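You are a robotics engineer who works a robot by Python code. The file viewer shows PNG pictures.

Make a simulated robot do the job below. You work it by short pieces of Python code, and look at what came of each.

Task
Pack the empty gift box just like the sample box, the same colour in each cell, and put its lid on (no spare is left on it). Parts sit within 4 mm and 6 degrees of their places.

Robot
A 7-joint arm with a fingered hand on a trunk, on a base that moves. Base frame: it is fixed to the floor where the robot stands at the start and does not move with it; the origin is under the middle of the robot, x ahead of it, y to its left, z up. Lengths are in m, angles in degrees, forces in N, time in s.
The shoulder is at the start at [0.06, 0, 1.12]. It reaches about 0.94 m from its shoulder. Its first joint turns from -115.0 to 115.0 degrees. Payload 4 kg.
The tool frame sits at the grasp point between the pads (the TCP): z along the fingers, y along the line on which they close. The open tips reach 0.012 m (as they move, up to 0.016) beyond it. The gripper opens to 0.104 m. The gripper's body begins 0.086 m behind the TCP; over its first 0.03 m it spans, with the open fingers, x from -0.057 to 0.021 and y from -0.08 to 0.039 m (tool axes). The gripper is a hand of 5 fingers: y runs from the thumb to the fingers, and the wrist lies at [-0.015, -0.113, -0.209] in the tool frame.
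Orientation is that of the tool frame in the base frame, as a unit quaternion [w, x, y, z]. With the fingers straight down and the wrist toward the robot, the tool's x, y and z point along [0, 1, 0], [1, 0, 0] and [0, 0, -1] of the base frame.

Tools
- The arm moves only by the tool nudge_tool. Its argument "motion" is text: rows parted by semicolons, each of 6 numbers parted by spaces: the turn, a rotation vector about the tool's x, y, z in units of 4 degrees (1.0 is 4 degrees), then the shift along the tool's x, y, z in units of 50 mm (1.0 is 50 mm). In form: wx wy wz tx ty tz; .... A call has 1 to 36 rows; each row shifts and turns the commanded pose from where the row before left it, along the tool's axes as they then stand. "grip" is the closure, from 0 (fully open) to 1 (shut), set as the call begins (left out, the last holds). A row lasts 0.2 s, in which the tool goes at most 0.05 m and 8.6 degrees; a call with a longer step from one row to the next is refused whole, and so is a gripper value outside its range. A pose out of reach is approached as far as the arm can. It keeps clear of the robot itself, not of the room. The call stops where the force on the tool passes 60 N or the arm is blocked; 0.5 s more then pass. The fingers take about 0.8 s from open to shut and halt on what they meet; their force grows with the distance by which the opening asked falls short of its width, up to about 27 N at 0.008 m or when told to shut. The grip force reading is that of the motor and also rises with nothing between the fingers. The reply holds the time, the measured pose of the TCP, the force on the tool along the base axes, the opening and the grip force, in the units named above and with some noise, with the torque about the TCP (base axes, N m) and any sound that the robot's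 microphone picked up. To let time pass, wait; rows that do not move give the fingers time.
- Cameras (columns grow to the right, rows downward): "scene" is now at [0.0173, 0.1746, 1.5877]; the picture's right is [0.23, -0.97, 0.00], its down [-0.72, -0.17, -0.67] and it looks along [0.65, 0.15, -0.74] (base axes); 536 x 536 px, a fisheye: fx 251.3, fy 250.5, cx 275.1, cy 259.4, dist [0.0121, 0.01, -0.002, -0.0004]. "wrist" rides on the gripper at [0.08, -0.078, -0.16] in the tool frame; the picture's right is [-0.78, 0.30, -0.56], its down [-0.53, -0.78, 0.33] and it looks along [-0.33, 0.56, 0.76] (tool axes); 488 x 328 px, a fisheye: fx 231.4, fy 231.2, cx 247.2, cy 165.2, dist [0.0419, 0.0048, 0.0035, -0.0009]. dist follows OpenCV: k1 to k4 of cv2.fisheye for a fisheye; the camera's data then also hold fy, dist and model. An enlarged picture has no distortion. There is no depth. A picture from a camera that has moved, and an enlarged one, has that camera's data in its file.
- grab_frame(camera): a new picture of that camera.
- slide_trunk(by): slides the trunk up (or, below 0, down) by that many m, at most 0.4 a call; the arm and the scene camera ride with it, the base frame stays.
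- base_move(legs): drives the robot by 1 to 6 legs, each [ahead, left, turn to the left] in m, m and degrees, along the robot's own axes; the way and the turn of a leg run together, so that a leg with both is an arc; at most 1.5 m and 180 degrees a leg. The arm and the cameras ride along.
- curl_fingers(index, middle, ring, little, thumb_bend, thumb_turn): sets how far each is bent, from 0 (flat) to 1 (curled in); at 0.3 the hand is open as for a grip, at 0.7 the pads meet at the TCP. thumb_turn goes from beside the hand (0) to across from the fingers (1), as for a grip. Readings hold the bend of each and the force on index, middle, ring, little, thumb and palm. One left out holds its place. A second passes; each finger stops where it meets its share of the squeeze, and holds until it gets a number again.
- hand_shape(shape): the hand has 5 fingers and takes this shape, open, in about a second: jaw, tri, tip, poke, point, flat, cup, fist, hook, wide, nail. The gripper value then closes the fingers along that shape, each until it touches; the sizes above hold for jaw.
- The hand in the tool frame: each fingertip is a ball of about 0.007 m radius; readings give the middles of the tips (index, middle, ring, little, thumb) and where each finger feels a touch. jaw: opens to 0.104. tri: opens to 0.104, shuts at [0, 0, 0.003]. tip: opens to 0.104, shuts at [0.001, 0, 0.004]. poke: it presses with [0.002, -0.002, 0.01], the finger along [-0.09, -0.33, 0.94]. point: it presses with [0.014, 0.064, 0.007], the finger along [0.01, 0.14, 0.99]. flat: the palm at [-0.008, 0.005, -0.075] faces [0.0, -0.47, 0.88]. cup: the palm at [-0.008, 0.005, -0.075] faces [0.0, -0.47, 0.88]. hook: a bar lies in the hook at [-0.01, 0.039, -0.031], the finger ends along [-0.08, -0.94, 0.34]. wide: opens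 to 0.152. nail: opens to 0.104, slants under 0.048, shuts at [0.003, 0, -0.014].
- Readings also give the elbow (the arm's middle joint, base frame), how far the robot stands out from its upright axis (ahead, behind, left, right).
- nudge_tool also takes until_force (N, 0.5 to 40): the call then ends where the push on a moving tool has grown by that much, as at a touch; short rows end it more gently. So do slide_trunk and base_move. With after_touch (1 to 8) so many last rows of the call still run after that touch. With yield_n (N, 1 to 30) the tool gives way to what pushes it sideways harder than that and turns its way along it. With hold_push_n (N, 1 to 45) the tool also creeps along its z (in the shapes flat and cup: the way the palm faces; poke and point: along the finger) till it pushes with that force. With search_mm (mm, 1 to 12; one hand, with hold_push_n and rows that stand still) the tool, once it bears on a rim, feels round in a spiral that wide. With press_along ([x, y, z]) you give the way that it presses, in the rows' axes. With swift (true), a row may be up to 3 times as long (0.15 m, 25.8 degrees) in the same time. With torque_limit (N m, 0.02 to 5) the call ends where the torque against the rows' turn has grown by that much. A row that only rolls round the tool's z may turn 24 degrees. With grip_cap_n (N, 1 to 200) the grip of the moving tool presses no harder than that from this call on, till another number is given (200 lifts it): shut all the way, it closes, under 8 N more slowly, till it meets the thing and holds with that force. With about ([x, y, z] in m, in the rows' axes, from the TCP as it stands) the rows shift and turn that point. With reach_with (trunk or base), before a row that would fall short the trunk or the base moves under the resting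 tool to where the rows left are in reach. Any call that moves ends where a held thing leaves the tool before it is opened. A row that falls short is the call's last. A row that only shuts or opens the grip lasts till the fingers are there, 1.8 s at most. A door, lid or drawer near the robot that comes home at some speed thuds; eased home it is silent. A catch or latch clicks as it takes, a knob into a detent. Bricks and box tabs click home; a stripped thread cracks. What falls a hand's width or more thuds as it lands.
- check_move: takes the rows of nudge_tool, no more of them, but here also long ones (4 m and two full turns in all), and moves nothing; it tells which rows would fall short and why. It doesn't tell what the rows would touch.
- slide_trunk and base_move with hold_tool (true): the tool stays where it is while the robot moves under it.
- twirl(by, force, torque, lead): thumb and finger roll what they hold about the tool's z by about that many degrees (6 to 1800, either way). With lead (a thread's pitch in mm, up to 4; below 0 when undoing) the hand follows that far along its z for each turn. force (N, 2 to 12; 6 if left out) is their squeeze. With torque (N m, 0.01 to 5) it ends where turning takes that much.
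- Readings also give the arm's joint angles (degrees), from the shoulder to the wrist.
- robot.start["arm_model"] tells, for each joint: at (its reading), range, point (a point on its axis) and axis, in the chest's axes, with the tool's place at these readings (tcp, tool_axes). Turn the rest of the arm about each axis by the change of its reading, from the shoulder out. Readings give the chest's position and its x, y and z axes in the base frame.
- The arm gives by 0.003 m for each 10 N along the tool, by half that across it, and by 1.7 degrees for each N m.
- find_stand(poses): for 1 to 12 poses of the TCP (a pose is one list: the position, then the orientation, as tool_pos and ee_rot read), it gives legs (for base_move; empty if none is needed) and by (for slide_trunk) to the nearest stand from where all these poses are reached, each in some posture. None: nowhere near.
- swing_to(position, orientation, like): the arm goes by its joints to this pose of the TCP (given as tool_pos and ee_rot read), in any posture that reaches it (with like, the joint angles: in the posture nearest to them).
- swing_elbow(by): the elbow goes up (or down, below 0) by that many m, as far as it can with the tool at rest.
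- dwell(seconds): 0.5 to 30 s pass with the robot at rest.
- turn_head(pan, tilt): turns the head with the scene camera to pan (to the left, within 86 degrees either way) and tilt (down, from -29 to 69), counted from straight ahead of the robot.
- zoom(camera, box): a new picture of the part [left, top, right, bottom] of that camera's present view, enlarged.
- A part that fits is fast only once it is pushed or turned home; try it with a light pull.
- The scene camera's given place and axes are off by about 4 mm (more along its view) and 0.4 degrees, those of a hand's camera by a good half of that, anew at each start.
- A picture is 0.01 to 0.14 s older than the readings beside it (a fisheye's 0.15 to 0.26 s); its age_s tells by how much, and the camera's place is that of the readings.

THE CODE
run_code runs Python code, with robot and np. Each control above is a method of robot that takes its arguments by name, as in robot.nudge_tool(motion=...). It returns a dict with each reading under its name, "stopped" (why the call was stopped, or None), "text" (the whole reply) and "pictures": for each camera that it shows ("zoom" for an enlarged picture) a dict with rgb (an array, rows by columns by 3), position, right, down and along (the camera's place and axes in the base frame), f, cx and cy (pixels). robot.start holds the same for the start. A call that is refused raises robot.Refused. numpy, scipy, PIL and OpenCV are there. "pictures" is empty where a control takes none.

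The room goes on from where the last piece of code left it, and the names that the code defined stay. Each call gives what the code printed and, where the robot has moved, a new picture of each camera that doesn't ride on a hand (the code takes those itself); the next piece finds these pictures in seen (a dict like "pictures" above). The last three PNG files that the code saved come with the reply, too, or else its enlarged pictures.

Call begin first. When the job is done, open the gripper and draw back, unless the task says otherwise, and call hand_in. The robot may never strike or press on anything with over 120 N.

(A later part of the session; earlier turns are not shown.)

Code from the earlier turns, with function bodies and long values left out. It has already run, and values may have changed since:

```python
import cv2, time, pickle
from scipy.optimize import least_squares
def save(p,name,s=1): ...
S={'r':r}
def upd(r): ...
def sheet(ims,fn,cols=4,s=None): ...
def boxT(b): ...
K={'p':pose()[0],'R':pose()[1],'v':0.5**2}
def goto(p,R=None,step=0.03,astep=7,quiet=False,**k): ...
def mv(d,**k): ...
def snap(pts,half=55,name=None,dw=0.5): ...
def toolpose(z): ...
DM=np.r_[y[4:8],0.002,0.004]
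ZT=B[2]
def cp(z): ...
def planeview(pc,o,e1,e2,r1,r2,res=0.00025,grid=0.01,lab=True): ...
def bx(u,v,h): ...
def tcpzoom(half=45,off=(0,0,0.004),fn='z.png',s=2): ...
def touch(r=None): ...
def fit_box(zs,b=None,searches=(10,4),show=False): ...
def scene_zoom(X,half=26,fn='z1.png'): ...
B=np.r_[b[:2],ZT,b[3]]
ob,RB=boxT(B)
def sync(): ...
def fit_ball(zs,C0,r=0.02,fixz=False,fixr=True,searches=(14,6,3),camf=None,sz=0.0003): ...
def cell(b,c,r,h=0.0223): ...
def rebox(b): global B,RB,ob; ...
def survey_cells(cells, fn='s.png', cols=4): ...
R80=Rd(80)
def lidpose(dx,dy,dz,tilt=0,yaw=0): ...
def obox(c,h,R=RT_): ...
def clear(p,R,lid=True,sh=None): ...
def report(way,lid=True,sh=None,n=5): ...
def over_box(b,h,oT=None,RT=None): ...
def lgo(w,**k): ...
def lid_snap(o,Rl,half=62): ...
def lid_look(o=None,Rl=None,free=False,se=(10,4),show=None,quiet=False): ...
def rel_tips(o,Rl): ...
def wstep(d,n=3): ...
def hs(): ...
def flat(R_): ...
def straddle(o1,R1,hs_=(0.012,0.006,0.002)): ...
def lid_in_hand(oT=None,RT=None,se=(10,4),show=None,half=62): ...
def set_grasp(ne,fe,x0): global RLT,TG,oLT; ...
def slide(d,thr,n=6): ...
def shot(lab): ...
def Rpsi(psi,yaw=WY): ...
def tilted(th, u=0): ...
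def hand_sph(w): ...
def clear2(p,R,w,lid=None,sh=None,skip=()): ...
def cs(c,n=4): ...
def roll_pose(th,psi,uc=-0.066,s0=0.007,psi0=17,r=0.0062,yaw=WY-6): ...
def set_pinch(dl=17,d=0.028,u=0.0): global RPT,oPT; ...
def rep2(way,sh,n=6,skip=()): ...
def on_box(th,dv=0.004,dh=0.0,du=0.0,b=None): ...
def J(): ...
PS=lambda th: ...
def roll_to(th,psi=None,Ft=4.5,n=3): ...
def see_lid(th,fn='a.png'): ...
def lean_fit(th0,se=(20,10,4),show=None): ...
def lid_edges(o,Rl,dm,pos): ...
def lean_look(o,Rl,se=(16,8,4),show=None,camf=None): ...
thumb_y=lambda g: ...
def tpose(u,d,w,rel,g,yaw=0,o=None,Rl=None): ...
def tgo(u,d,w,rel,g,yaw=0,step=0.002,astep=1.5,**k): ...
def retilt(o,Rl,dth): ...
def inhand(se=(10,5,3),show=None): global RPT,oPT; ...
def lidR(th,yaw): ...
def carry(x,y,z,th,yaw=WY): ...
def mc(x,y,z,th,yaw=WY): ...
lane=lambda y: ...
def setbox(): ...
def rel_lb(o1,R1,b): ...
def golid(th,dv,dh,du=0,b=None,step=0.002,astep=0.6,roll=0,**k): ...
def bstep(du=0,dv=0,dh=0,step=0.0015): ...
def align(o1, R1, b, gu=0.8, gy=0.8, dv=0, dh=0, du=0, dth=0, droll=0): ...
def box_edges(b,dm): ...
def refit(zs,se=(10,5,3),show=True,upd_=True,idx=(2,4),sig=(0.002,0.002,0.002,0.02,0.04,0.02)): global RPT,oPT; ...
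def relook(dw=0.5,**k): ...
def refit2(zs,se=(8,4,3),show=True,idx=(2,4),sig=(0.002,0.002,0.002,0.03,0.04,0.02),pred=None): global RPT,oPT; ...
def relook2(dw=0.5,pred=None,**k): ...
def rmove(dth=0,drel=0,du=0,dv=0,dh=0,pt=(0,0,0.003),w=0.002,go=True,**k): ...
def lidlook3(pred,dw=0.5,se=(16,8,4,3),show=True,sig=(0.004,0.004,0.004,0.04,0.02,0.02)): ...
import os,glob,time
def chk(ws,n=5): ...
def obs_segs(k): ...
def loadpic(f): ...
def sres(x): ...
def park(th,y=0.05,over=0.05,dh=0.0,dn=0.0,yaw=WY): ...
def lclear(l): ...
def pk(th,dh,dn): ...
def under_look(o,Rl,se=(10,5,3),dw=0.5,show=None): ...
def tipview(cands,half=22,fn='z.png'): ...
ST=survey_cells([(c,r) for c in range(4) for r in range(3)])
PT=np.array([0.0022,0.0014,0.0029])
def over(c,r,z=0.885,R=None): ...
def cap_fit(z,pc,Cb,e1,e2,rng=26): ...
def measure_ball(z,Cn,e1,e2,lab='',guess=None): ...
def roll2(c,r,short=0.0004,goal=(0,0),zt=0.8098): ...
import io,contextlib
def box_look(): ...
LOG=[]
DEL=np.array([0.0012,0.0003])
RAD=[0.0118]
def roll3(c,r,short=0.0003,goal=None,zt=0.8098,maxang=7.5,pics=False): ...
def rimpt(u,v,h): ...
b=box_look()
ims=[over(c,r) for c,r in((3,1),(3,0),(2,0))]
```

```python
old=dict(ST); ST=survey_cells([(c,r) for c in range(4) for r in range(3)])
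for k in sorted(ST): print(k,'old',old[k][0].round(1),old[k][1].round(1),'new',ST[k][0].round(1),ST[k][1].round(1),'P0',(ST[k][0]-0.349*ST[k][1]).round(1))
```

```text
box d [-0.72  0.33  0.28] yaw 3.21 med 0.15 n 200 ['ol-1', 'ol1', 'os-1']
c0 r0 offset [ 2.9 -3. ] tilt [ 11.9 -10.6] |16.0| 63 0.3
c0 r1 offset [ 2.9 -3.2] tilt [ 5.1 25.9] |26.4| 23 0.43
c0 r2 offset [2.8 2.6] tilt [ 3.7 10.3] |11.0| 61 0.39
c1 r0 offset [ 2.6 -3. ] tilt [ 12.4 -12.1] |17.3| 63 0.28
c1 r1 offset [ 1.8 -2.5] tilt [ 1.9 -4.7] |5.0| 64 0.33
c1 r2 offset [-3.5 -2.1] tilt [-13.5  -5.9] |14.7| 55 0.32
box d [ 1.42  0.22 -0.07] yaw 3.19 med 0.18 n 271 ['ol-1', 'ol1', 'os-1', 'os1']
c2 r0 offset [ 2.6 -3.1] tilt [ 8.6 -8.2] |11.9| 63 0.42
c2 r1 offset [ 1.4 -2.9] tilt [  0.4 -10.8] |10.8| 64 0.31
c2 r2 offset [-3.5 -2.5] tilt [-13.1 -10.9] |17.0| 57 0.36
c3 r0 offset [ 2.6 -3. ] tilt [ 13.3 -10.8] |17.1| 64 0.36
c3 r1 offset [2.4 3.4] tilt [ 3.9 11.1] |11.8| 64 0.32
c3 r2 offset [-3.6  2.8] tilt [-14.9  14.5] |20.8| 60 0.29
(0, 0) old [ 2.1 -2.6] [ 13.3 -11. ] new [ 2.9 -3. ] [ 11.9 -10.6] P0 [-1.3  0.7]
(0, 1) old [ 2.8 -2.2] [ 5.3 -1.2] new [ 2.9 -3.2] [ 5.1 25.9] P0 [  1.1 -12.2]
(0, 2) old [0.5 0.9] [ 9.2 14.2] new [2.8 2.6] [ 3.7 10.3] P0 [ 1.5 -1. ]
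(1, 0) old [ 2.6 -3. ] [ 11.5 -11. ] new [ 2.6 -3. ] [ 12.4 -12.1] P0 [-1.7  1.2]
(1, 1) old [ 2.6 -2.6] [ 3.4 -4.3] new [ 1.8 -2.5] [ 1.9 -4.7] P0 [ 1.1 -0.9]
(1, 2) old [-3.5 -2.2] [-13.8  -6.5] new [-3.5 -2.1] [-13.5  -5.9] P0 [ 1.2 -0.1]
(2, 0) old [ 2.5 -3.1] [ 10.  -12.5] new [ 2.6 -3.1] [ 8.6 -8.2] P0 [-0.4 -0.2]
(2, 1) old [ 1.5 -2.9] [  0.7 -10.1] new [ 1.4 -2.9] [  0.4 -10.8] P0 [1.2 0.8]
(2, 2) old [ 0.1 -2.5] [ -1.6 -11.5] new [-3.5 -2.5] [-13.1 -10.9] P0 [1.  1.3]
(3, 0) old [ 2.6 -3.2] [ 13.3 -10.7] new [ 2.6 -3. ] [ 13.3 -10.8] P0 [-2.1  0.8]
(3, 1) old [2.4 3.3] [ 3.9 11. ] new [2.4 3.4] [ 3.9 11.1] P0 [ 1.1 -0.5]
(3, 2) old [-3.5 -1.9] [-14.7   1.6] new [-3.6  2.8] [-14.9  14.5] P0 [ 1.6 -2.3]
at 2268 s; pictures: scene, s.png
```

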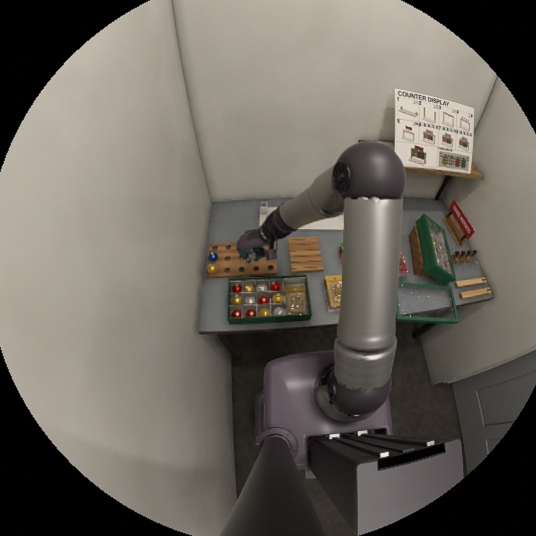

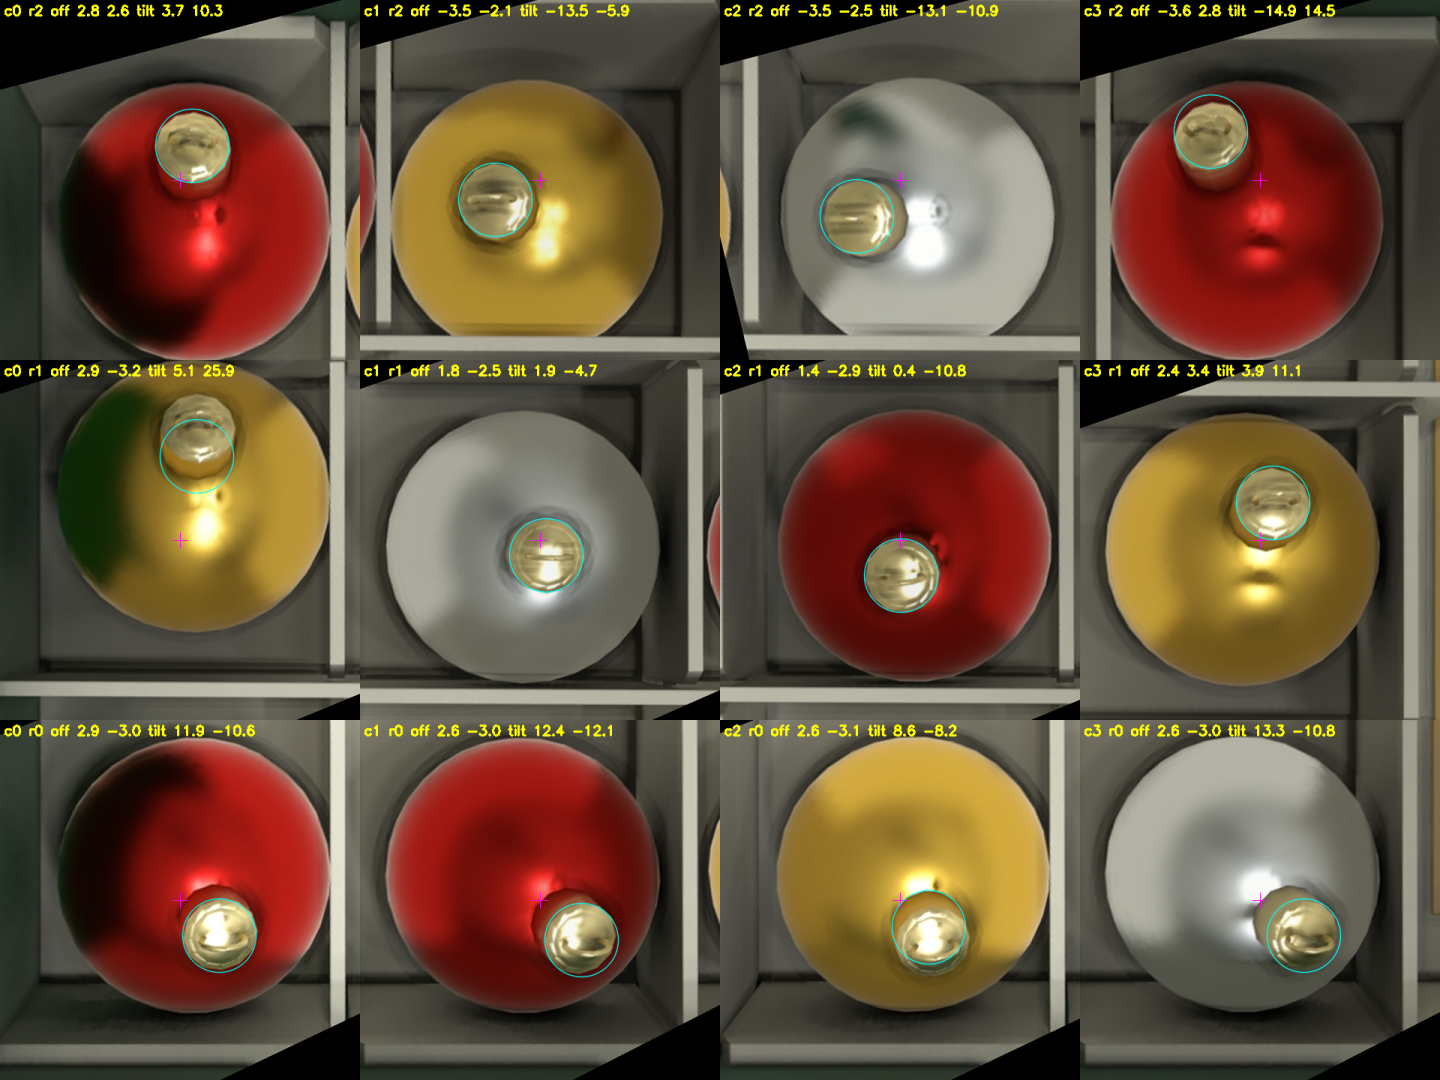

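```python
def measure_ball(z,Cn,e1,e2,lab='',guess=None):
    pc=cp(z); best=None
    for a in(-0.003,-0.001,0.001,0.0027):
        for b_ in(-0.0028,-0.001,0.001,0.003):
            x,n,m=fit_ball([z],Cn+a*e1+b_*e2,fixz=True,searches=(14,6,3)); sc_=n/(0.5+m)
            if np.abs([(x[:3]-Cn)@e1,(x[:3]-Cn)@e2]).max()<0.005 and(best is None or sc_>best[0]): best=(sc_,x,n,m)
    _,x,n,m=best; Cb=x[:3]; tilt=cap_fit(z,pc,Cb,e1,e2,rng=23); d=0.0256*np.sin(np.radians(tilt))
    im=np.ascontiguousarray(planeview(pc,Cb+[0,0,0.0256],e1,e2,(-0.024,0.024),(-0.024,0.024),0.0001,0)[:480,:480])
    cv2.drawMarker(im,(240,240),(255,0,255)); cv2.circle(im,(int(240+d[0]*1e4),int(240-d[1]*1e4)),49,(0,255,255),1,cv2.LINE_AA)
    off=np.array([(Cb-Cn)@e1,(Cb-Cn)@e2])*1000
    cv2.putText(im,'%s off %.1f %.1f tilt %.1f %.1f'%(lab,*off,*tilt),(5,20),0,0.6,(255,255,0),2)
    print(lab,'offset',off.round(1),'tilt',tilt.round(1),'|%.1f|'%np.linalg.norm(tilt),n,round(m,2)); S['nb']=n
    return im,off,tilt
P0={(0,0):(-1.3,0.7),(0,1):(1.0,-1.7),(0,2):(1.5,-1.0),(1,0):(-1.7,1.2),(1,1):(1.1,-0.9),(1,2):(1.2,-0.1),(2,0):(-1.0,1.3),(2,1):(1.2,0.8),(2,2):(1.0,1.3),(3,0):(-2.1,0.8),(3,1):(1.1,-0.5),(3,2):(1.6,-2.3)}
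def straighten(c,r,tol=2.0,nmax=6,look=True):
    ims=[over(c,r)] if look else []
    for i in range(nmax):
        off,tilt=ST[c,r]; t2=(off-np.array(P0[c,r]))/0.349
        if S['nb']<45: print('poor ball fit, stop'); break
        if np.linalg.norm(tilt)>6 and np.linalg.norm(t2-tilt)>3.5:
            print('  cap and ball offset disagree',t2.round(1)); 
            if np.linalg.norm(t2-tilt)>8: break
            ST[c,r]=(off,t2)
        if np.linalg.norm(ST[c,r][1])<=tol: break
        ims+=roll3(c,r)
    return ims
t0=time.time(); ims=straighten(3,2)+straighten(3,1)+straighten(3,0); sheet(ims,'s.png',cols=5,s=0.6); print(time.time()-t0)
```

```text
c3 r2 offset [-3.5  2.8] tilt [-15.   14.4] |20.7| 62 0.57
  goal [-9.5  9.2] errs [ 0.8 -0.3  0.5] [-0.6 -0.1 -0.4] ff 0.0 0.1
c3 r2 offset [-1.   2.8] tilt [-8.  14.6] |16.6| 61 0.32
  goal [-4.4  8. ] errs [-0.5 -0.7  0.3] [ 0.3  0.5 -0.1] ff 3.1 0.0
c3 r2 offset [-3.5 -0.1] tilt [-15.    6.4] |16.3| 64 0.36
box d [ 0.42 -1.55  0.24] yaw 3.23 med 0.05 n 142 ['ol-1', 'ol1', 'os-1']
  goal [-8.1  3.5] errs [ 0.4  0.3 -0.2] [ 0.4 -0.1 -1.7] ff 0.0 0.0
c3 r2 offset [-0.9  1. ] tilt [-7.8  9.6] |12.3| 62 0.41
  goal [-3.   3.8] errs [ 0.2  0.3 -0.9] [0.6 0.5 0.8] ff 0.0 0.0
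c3 r2 offset [1.3 0.2] tilt [-1.8  7.3] |7.5| 62 0.33
  goal [0. 0.] errs [ 0.4 -0.1 -0.5] [-1.2  0.   1.1] ff 0.0 0.0
c3 r2 offset [ 2.4 -2.6] tilt [ 1.7 -1. ] |2.0| 62 0.37
c3 r1 offset [2.6 3.3] tilt [ 4.4 11.1] |11.9| 64 0.35
  goal [1.6 4.1] errs [ 1.2 -0.5  0.1] [-1.4  0.7 -0.2] ff 0.1 0.0
c3 r1 offset [1.6 0.1] tilt [2.  1.9] |2.8| 64 0.36
  goal [0. 0.] errs [ 1.2 -0.5 -0.7] [ 0.7  0.4 -0.9] ff 0.1 0.0
c3 r1 offset [ 0. -1.] tilt [-3. -1.] |3.2| 64 0.5
  goal [0. 0.] errs [ 0.  -0.   1.1] [ 0.2 -0.5  0.3] ff 0.1 0.0
c3 r1 offset [ 0.8 -0.7] tilt [-0.7 -0.4] |0.8| 64 0.45
c3 r0 offset [ 2.6 -3.1] tilt [ 13.5 -10.9] |17.3| 64 0.35
box d [ 0.73 -1.59  0.59] yaw 3.25 med 0.1 n 228 ['il-1', 'ol1', 'os-1', 'os1']
  goal [ 7.6 -6.2] errs [-0.3  0.9  1.4] [ 0.4 -1.  -1.4] ff 0.0 0.1
c3 r0 offset [-0.3 -3.1] tilt [ 4.3 -9.1] |10.1| 64 0.34
box d [ 2.1  -1.21  0.1 ] yaw 3.23 med 0.1 n 207 ['il-1', 'ol1', 'os-1', 'os1']
  goal [ 1.1 -2.3] errs [-0.2 -0.1  0.6] [-0.4 -1.3 -0.6] ff 0.0 0.0
box d [ 0.51 -1.81  0.23] yaw 3.2 med 0.08 n 169 ['ol-1', 'ol1', 'os-1']
c3 r0 offset [ 2.6 -0.4] tilt [13.5 -4. ] |14.1| 63 0.34
box d [ 1.5  -0.59  0.24] yaw 3.15 med 0.12 n 226 ['il-1', 'ol1', 'os-1', 'os1']
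  goal [ 6.3 -1.9] errs [-0.1  0.1  1. ] [-0.6  0.5  0.3] ff 0.0 0.1
c3 r0 offset [1.6 2.9] tilt [10.7  5.4] |12.0| 64 0.55
box d [ 1.63 -1.19 -0.52] yaw 3.28 med 0.13 n 222 ['il-1', 'ol1', 'os-1', 'os1']
  goal [4. 2.] errs [ 1.3 -0.4 -0.2] [-0.   0.9 -0.3] ff 0.1 0.1
c3 r0 offset [-0.6  0.4] tilt [ 4.7 -1.6] |4.9| 63 0.51
box d [ 0.16 -1.74  0.67] yaw 3.17 med 0.1 n 222 ['il-1', 'ol1', 'os-1', 'os1']
  goal [0. 0.] errs [-0.2 -0.5 -0.1] [-0.1  0.8 -0.7] ff 0.1 0.0
c3 r0 offset [-2.5  1.4] tilt [-1.1  1.2] |1.6| 64 0.58
906.2225823402405
at 2501 s; pictures: scene, s.png
```

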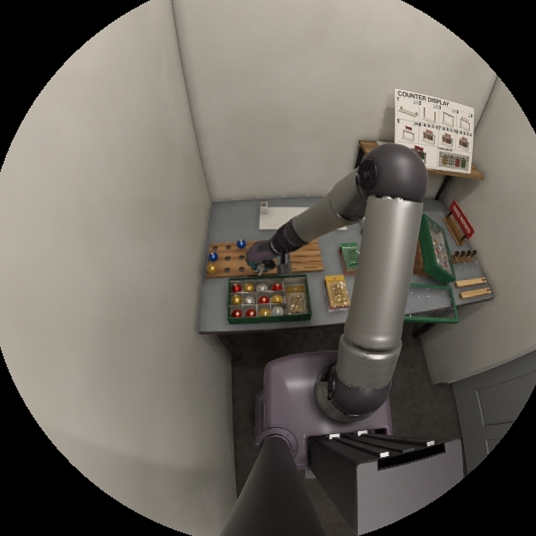

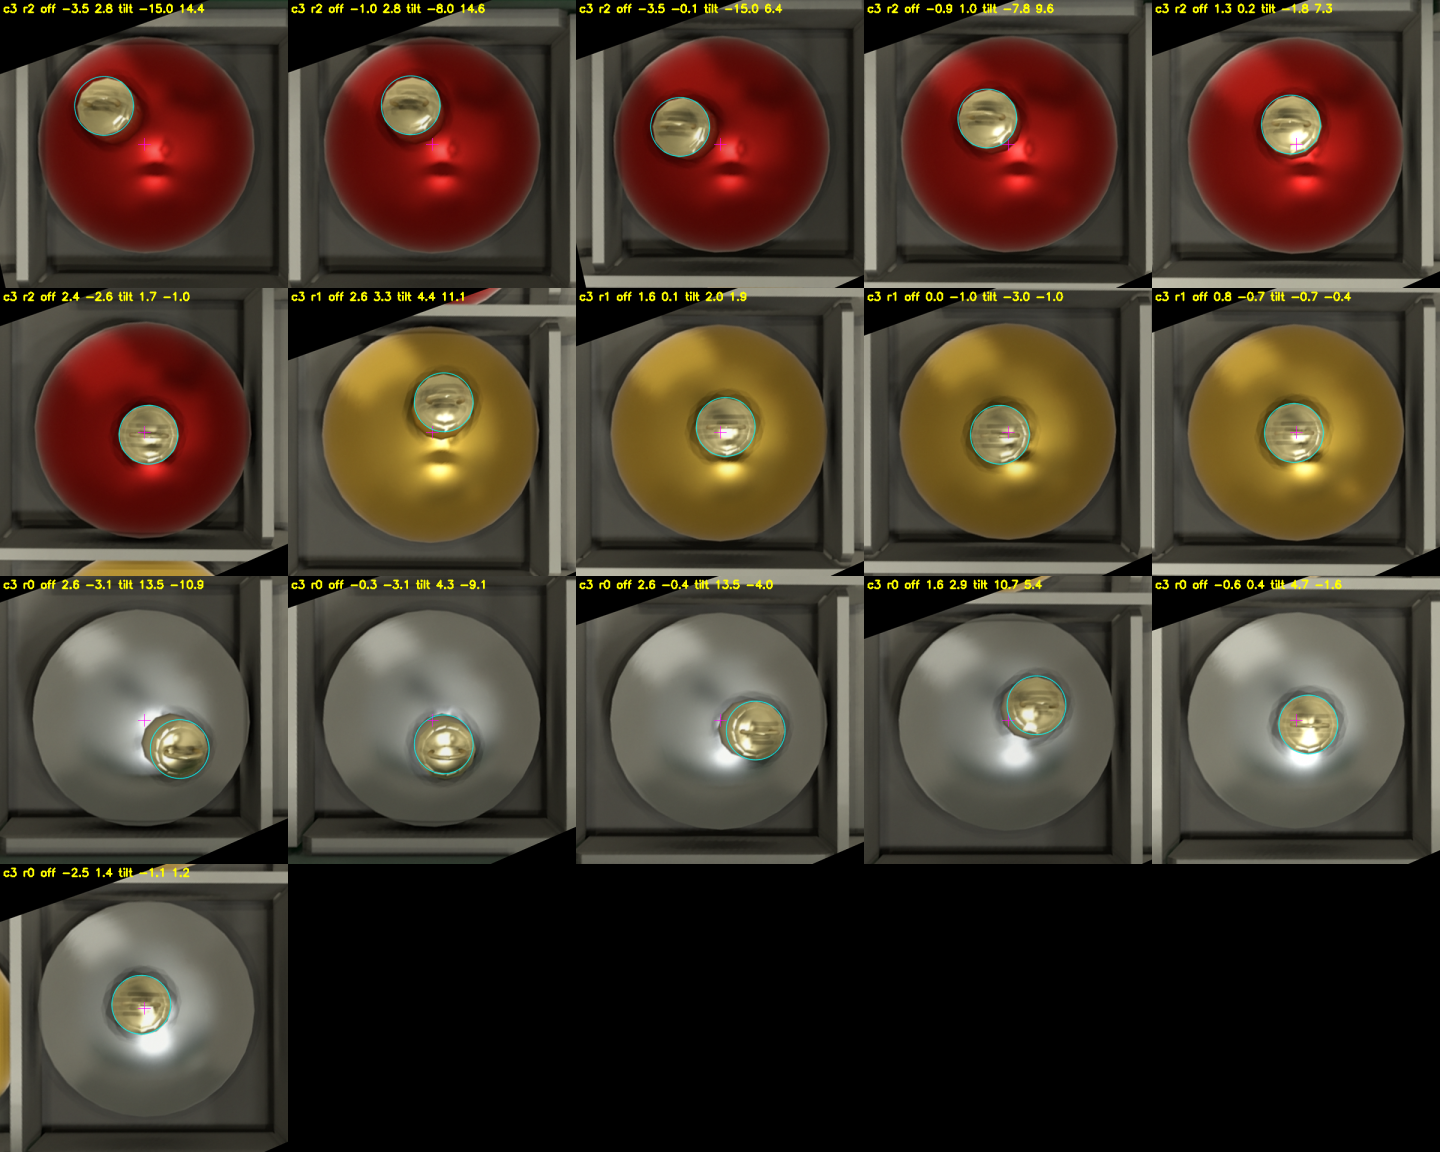

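```python
def simpush(off,tilt,a0,a1,de,rad,k):
    cap=off+25.6*np.sin(np.radians(tilt))
    for s_ in np.linspace(0,1,120):
        f=(a0[:2]+(a1[:2]-a0[:2])*s_)*1000+de; d=cap-f; n=np.linalg.norm(d)
        if n<rad:
            mv_=(a1[:2]-a0[:2]); mv_=mv_/np.linalg.norm(mv_); g=d/n*k+mv_*(1-k); cap=cap+g*(rad-n)/max(g@(d/n),0.3)
    return cap
good=[L for L in LOG if np.linalg.norm(L[7])<8.2]
def rs(x): return np.concatenate([simpush(L[2],L[3],L[4],L[5],x[:2],x[2],x[3])-(L[6]+25.6*np.sin(np.radians(L[7]))) for L in good])
s=least_squares(rs,[1.2,0.3,11.8,0.8],loss='soft_l1'); print(s.x.round(2),s.fun.reshape(-1,2).round(1).tolist())
for L in LOG: print(L[0],L[1],L[3].round(1),'->',L[7].round(1),'pred cap',simpush(L[2],L[3],L[4],L[5],s.x[:2],s.x[2],s.x[3]).round(1),'act',(L[6]+25.6*np.sin(np.radians(L[7]))).round(1))
bs=np.array([box_look() for i in range(3)]); print(((bs-B)*1000).round(2)); rebox(bs.mean(0)); setbox(); hs()
```

```text
[ 0.03  0.03 12.03  1.18] [[0.7, 0.1], [-0.5, 0.2], [-0.1, -0.0], [-0.4, -0.1], [-1.5, -1.3], [0.3, 0.4], [0.3, -0.4], [2.1, 0.2], [-0.1, -0.1], [-1.7, 1.2], [-0.5, 0.2]]
3 0 [-1.3 -6.1] -> [ 0.2 -0.7] pred cap [-1.2  0.4] act [-1.9  0.3]
2 0 [ -7.  -10.8] -> [-3.9 -6.9] pred cap [-4.5 -3.9] act [-4.  -4.1]
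2 0 [-3.9 -6.9] -> [ 1.6 -1. ] pred cap [0.1 0.7] act [0.3 0.8]
3 1 [ 1.1 -6.5] -> [2.3 0.9] pred cap [2.4 0. ] act [2.8 0.1]
3 2 [-15.   14.4] -> [-8.  14.6] pred cap [-5.2  5.7] act [-4.5  9.3]
3 2 [-8.  14.6] -> [-15.    6.4] pred cap [-1.3  5.2] act [-10.1   2.8]
3 2 [-15.    6.4] -> [-7.8  9.6] pred cap [-5.3  1. ] act [-4.3  5.3]
3 2 [-7.8  9.6] -> [-1.8  7.3] pred cap [-1.   2.2] act [0.5 3.5]
3 2 [-1.8  7.3] -> [ 1.7 -1. ] pred cap [ 3.4 -2.7] act [ 3.2 -3. ]
3 1 [ 4.4 11.1] -> [2.  1.9] pred cap [2.9 0.5] act [2.6 0.9]
3 1 [2.  1.9] -> [-3. -1.] pred cap [ 0.8 -1.3] act [-1.3 -1.5]
3 1 [-3. -1.] -> [-0.7 -0.4] pred cap [ 0.4 -0.9] act [ 0.5 -0.8]
3 0 [ 13.5 -10.9] -> [ 4.3 -9.1] pred cap [ 3.9 -3.5] act [ 1.6 -7.1]
3 0 [ 4.3 -9.1] -> [13.5 -4. ] pred cap [-0.3 -2.4] act [ 8.6 -2.2]
3 0 [13.5 -4. ] -> [10.7  5.4] pred cap [2. 1.] act [6.4 5.3]
3 0 [10.7  5.4] -> [ 4.7 -1.6] pred cap [-0.1  0.9] act [ 1.5 -0.3]
3 0 [ 4.7 -1.6] -> [-1.1  1.2] pred cap [-3.5  2.2] act [-2.9  2. ]
[[ 0.68 -1.46 -0.33  2.88]
 [ 0.68 -1.46 -0.33  2.83]
 [ 0.69 -1.45 -0.32  2.89]]
bend [0.71, 0.93, 0.95, 0.96, 1.0, 1.0] ff [0.0, 0.0, 0.0, 0.1, 0.1, 0.0] F [0.43, 0.16, -0.12] gf 0.1
  tips [[0.0018, -0.0004, 0.0033], [-0.0091, -0.0041, -0.0472], [-0.0249, -0.0069, -0.0559], [-0.0382, -0.009, -0.0624], [0.0061, -0.002, -0.0413]]
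  touch None
at 2502 s; pictures: scene, 5107_zoom.png, 5108_zoom.png, 5109_zoom.png
```

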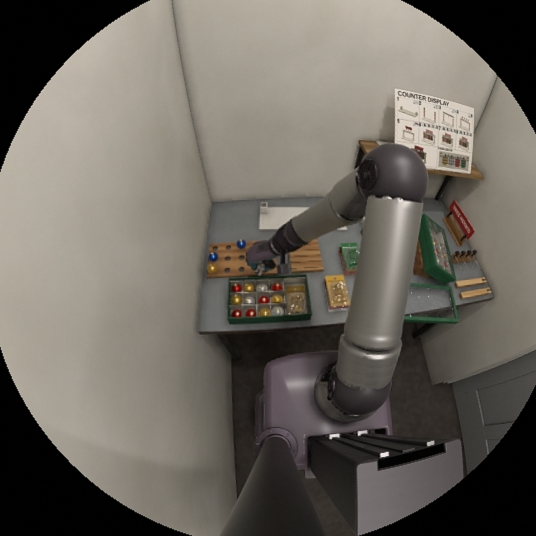

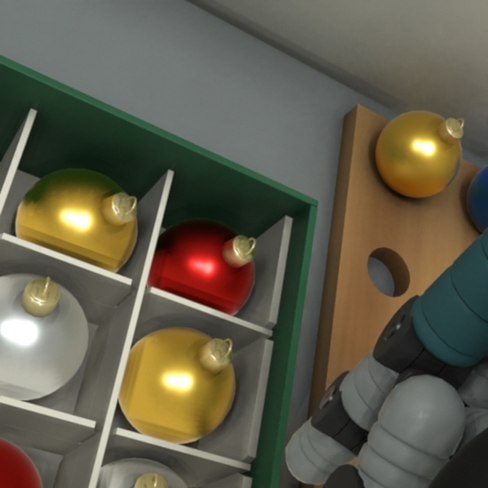

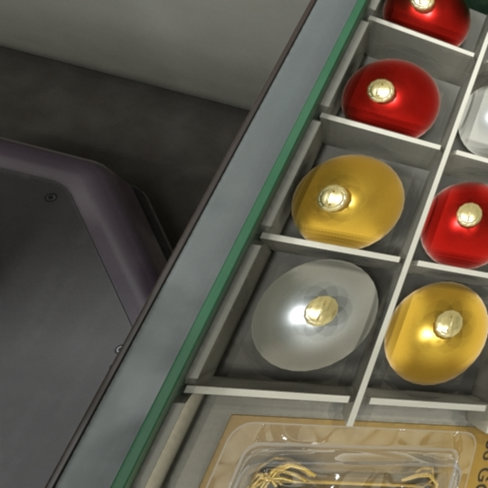

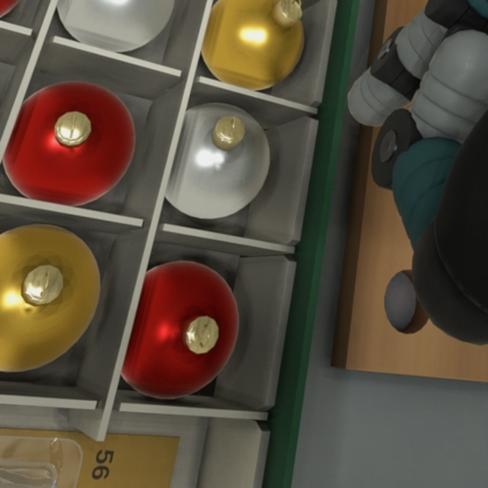

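```python
DEL=np.array([0.0003,0.0]); RAD=[0.012]
def roll3(c,r,short=0.0003,goal=None,zt=0.8098):
    off,tilt=ST[c,r]; R=R80; tilt=np.array(tilt); n=np.linalg.norm(tilt)
    if goal is None:
        goal=np.zeros(2); onw=[abs(off[0]+0.45)>2.6,abs(off[1])>2.1]
        if n>11 and min(abs(tilt))>4.5 and any(onw):
            k=0 if (onw[1] and(tilt[0]>0 or not onw[0])) else 1      # component pushed to zero while the wall guides the ball
            goal=tilt.copy(); goal[k]=0
        elif n>9: goal=tilt/n*1.5
    off0=np.array(off); off=off0/1000; t=np.radians(tilt); dt=t-np.radians(goal); d=dt/np.linalg.norm(dt); big=n>8
    cap=off+0.0256*np.sin(t); capf=off-0.02*dt+0.0256*np.sin(np.radians(goal))
    ng=np.radians(np.linalg.norm(goal)); ze=zt+(0.0003 if ng>0.1 else 0); dz=ze-(0.7837+0.0256*np.cos(ng)-0.0049*(np.radians(goal)@d))
    reach=RAD[0]-0.007+np.sqrt(0.007**2-max(dz,0)**2)+(0.0005 if d[0]>0.8 else 0)
    st=cap+d*(0.0128 if big else 0.0135); en=capf+d*(reach+short); zs_=0.8116 if big else zt+0.0003
    lim=max(0,(st[1]-0.0168)/d[1] if r==2 and d[1]>0.1 else 0,(st[1]+0.0173)/d[1] if r==0 and d[1]<-0.1 else 0,(st[0]+0.0125)/d[0] if c==0 and d[0]<-0.1 else 0)
    if lim>0: st=st-d*lim; zs_=max(zs_,min(0.8125,zt+lim*0.9)); print('  start pulled in by %.1f'%(lim*1e3))
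    if (st-en)@d<0: st=en.copy()
    def W(b,q,z): o_,Rb=boxT(b); X=cell(b,c,r)+Rb@np.r_[q-DEL,0]; X[2]=z+(o_[2]-ZT)*0.5; return X-R@PT
    def act(b): return (K['p']+K['R']@PT-cell(b,c,r))@boxT(b)[1]
    goto(W(B,st,0.87),R,quiet=True); goto(W(B,st,0.8285),R,step=0.01,quiet=True)
    b=box_look(); goto(W(b,st,0.8185),R,step=0.002,quiet=True)
    b=box_look(); goto(W(b,st,zs_),R,step=0.001,quiet=True)
    b=box_look(); a0=act(b); e1=(K['p']-W(b,st,zs_))*1000; f0=S['r']['finger forces'][0]
    goto(W(b,en,ze),R,step=0.0005,quiet=True)
    b=box_look(); a1=act(b); e2=(K['p']-W(b,en,ze))*1000
    print('  goal',np.round(goal,1),'errs',e1.round(1),e2.round(1),'ff',f0,S['r']['finger forces'][0])
    up=RB@np.r_[d*0.4,1.0]; mv(up*0.003,step=0.0006,quiet=True); mv([0,0,0.012],step=0.003,quiet=True); mv([0,0,0.05],quiet=True)
    ims=[over(c,r)]; LOG.append((c,r,off0,tilt,a0,a1,*ST[c,r])); return ims
t0=time.time(); ims=straighten(0,2,tol=2.3)+straighten(0,1,tol=2.3)+straighten(0,0,tol=2.3); sheet(ims,'s.png',cols=5,s=0.6); print(time.time()-t0)
```

```text
c0 r2 offset [0.3 2.8] tilt [-2.8 10.7] |11.1| 54 0.45
  start pulled in by 3.2
box d [-1.67  0.65  0.02] yaw 3.23 med 0.11 n 82 ['ol-1', 'os-1']
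  goal [-0.4  1.5] errs [ 0.   0.8 -0.8] [-0.5 -1.3  0.2] ff 0.1 0.0
c0 r2 offset [ 1.2 -0.7] tilt [-1.1  0.3] |1.1| 58 0.26
c0 r1 offset [1.1 4.3] tilt [ 0.6 17.6] |17.6| 55 0.27
  goal [0.1 1.5] errs [-1.1 -0.5 -0.7] [-0.7 -0.3  2.8] ff 0.0 0.0
c0 r1 offset [ 0.2 -0.8] tilt [-1.7  2.7] |3.2| 63 0.42
  goal [0. 0.] errs [-0.3  0.5 -0.6] [-0.8  0.   0.5] ff 0.1 0.0
c0 r1 offset [ 0.9 -1.9] tilt [-0.1 -0.1] |0.2| 63 0.52
c0 r0 offset [ 2.7 -3.1] tilt [ 12.3 -10.7] |16.3| 56 0.34
  goal [  0.  -10.7] errs [ 0.8  0.2 -0.6] [0.7 0.1 1.4] ff 0.0 0.0
c0 r0 offset [-1.3 -3.1] tilt [  1.2 -10.9] |11.0| 55 0.54
  start pulled in by 3.4
  goal [ 0.2 -1.5] errs [-0.7  1.2  0.9] [-2.6  0.4  5.4] ff 6.1 19.9
time: 2593.7
tool_pos: [0.3835, 0.7752, 0.8247]
ee_rot: [0.0, 0.089, 0.996, -0.001]
wrist_force: [-0.3, 0.3, 0.1]
torque: [0.01, -0.01, 0.0]
gripper_width: 0.0
gripper_force: 0.0
shape: poke
bend: [0.71, 0.93, 0.95, 0.96, 1.0, 1.0]
finger forces: [0.0, 0.0, 0.1, 0.0, 0.0, 0.0]
fingertips: [[0.0023, 0.0014, 0.0026], [-0.0091, -0.0041, -0.0472], [-0.0249, -0.0069, -0.0559], [-0.0382, -0.009, -0.0624
Traceback (most recent call last):
  File "code240", line 27, in roll3
    up=RB@np.r_[d*0.4,1.0]; mv(up*0.003,step=0.0006,quiet=True); mv([0,0,0.012],step=0.003,quiet=True); mv([0,0,0.05],quiet=True)
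                                                                 ~~^^^^^^^^^^^^^^^^^^^^^^^^^^^^^^^^^^^
  File "code20", line 29, in mv
    def mv(d,**k): return goto(K['p']+np.array(d,float),**k)
                          ~~~~^^^^^^^^^^^^^^^^^^^^^^^^^^^^^^
  File "code20", line 24, in goto
    r=nudge(rows[:36],**k); rows=rows[36:]
  File "code93", line 12, in nudge
    kreset(); print(r['text'][:400]); raise Short('fell short')
                                      ^^^^^^^^^^^^^^^^^^^^^^^^^
Short: fell short
at 2594 s; pictures: scene, 5297_zoom.png, 5298_zoom.png, 5299_zoom.png
```

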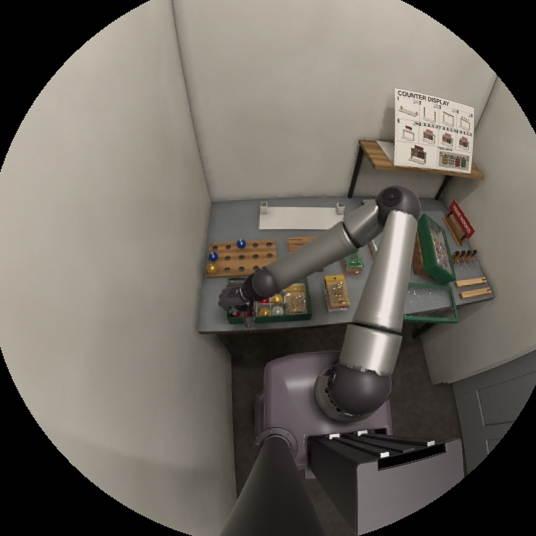

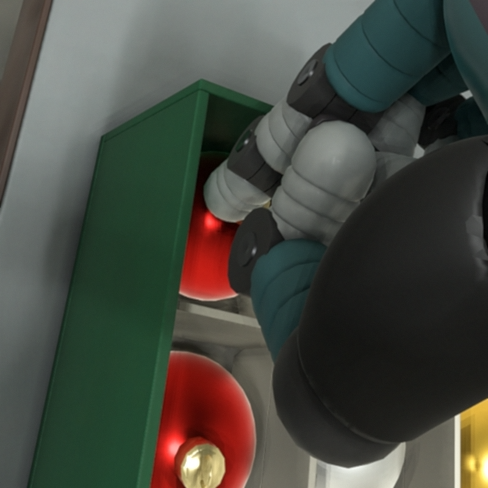

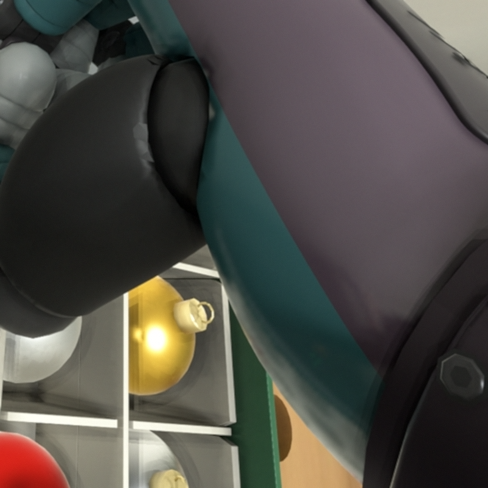

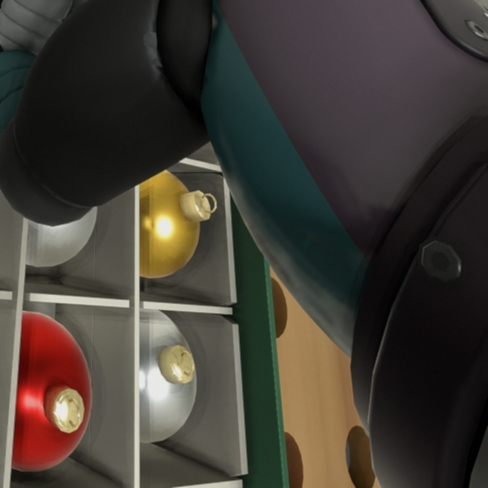

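```python
print(S['r']['text'][-600:])
sync(); mv([0,0,0.06],step=0.01,quiet=True)
im=over(0,0); o=snap([cell(B,0,0)],24,dw=0); save(o[0],'z.png',2)
ST=survey_cells([(c,r) for c in range(4) for r in range(3)]); setbox()
z=scene_zoom(bx(-0.06,0,0.04),44,'z1.png')
```

```text
, 0.0, 0.0, 0.0]
fingertips: [[0.0023, 0.0014, 0.0026], [-0.0091, -0.0041, -0.0472], [-0.0249, -0.0069, -0.0559], [-0.0382, -0.009, -0.0624], [0.0061, -0.002, -0.0413]]
joint angles: [17.6, 67.1, 57.5, 124.0, -122.4, 19.2, 49.3]
elbow: [0.413, 0.3926, 1.2553]
joints allow a turn about the tool's z of: [130.0, -310.0]
trunk travel left (down, up): [-0.7, 0.29]
robot x, y, heading: [0.0447, 0.4892, -0.1]
stands out: [0.439, 0.276, 0.33, 0.276]
chest position: [0.0486, 0.4907, 1.1183]
chest axes: [[1.0, -0.0007, -0.0015], [0.0007, 1.0, -0.0008], [0.0015, 0.0008, 1.0]]
head pan, tilt: [-0.1, 55.0]
c0 r0 offset [-3.   0.5] tilt [-4.3 -4.5] |6.2| 49 0.03
box d [ 0.01  0.77 -0.38] yaw 3.3 med 0.17 n 200 ['ol-1', 'ol1', 'os-1']
c0 r0 offset [-3.   0.5] tilt [-4.3 -4.6] |6.3| 51 0.34
c0 r1 offset [ 0.8 -2. ] tilt [ 0.3 -0.3] |0.4| 60 0.43
c0 r2 offset [ 1.2 -0.9] tilt [-0.7  0.5] |0.9| 55 0.29
c1 r0 offset [ 2.7 -3. ] tilt [ 12.6 -12.2] |17.5| 63 0.33
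c1 r1 offset [-3.5 -2.6] tilt [-12.8  -5. ] |13.7| 63 0.42
c1 r2 offset [-3.5  2.8] tilt [-13.8   7.7] |15.8| 64 0.3
box d [-0.08 -0.22 -0.3 ] yaw 3.33 med 0.14 n 269 ['ol-1', 'ol1', 'os-1', 'os1']
c2 r0 offset [ 2.6 -3.1] tilt [  9.7 -13.1] |16.3| 64 0.46
c2 r1 offset [ 1.4 -2.9] tilt [  0.5 -11. ] |11.0| 64 0.32
c2 r2 offset [-3.5 -2.4] tilt [-13.3 -11.1] |17.4| 56 0.32
c3 r0 offset [-2.4  1.6] tilt [-1.   1.1] |1.5| 64 0.29
c3 r1 offset [-1.2 -1.6] tilt [-6.7 -2.9] |7.3| 64 0.37
c3 r2 offset [ 2.6 -2.7] tilt [ 2.2 -0.8] |2.3| 53 0.32
at 2601 s; pictures: scene, z.png, s.png, z1.png
```

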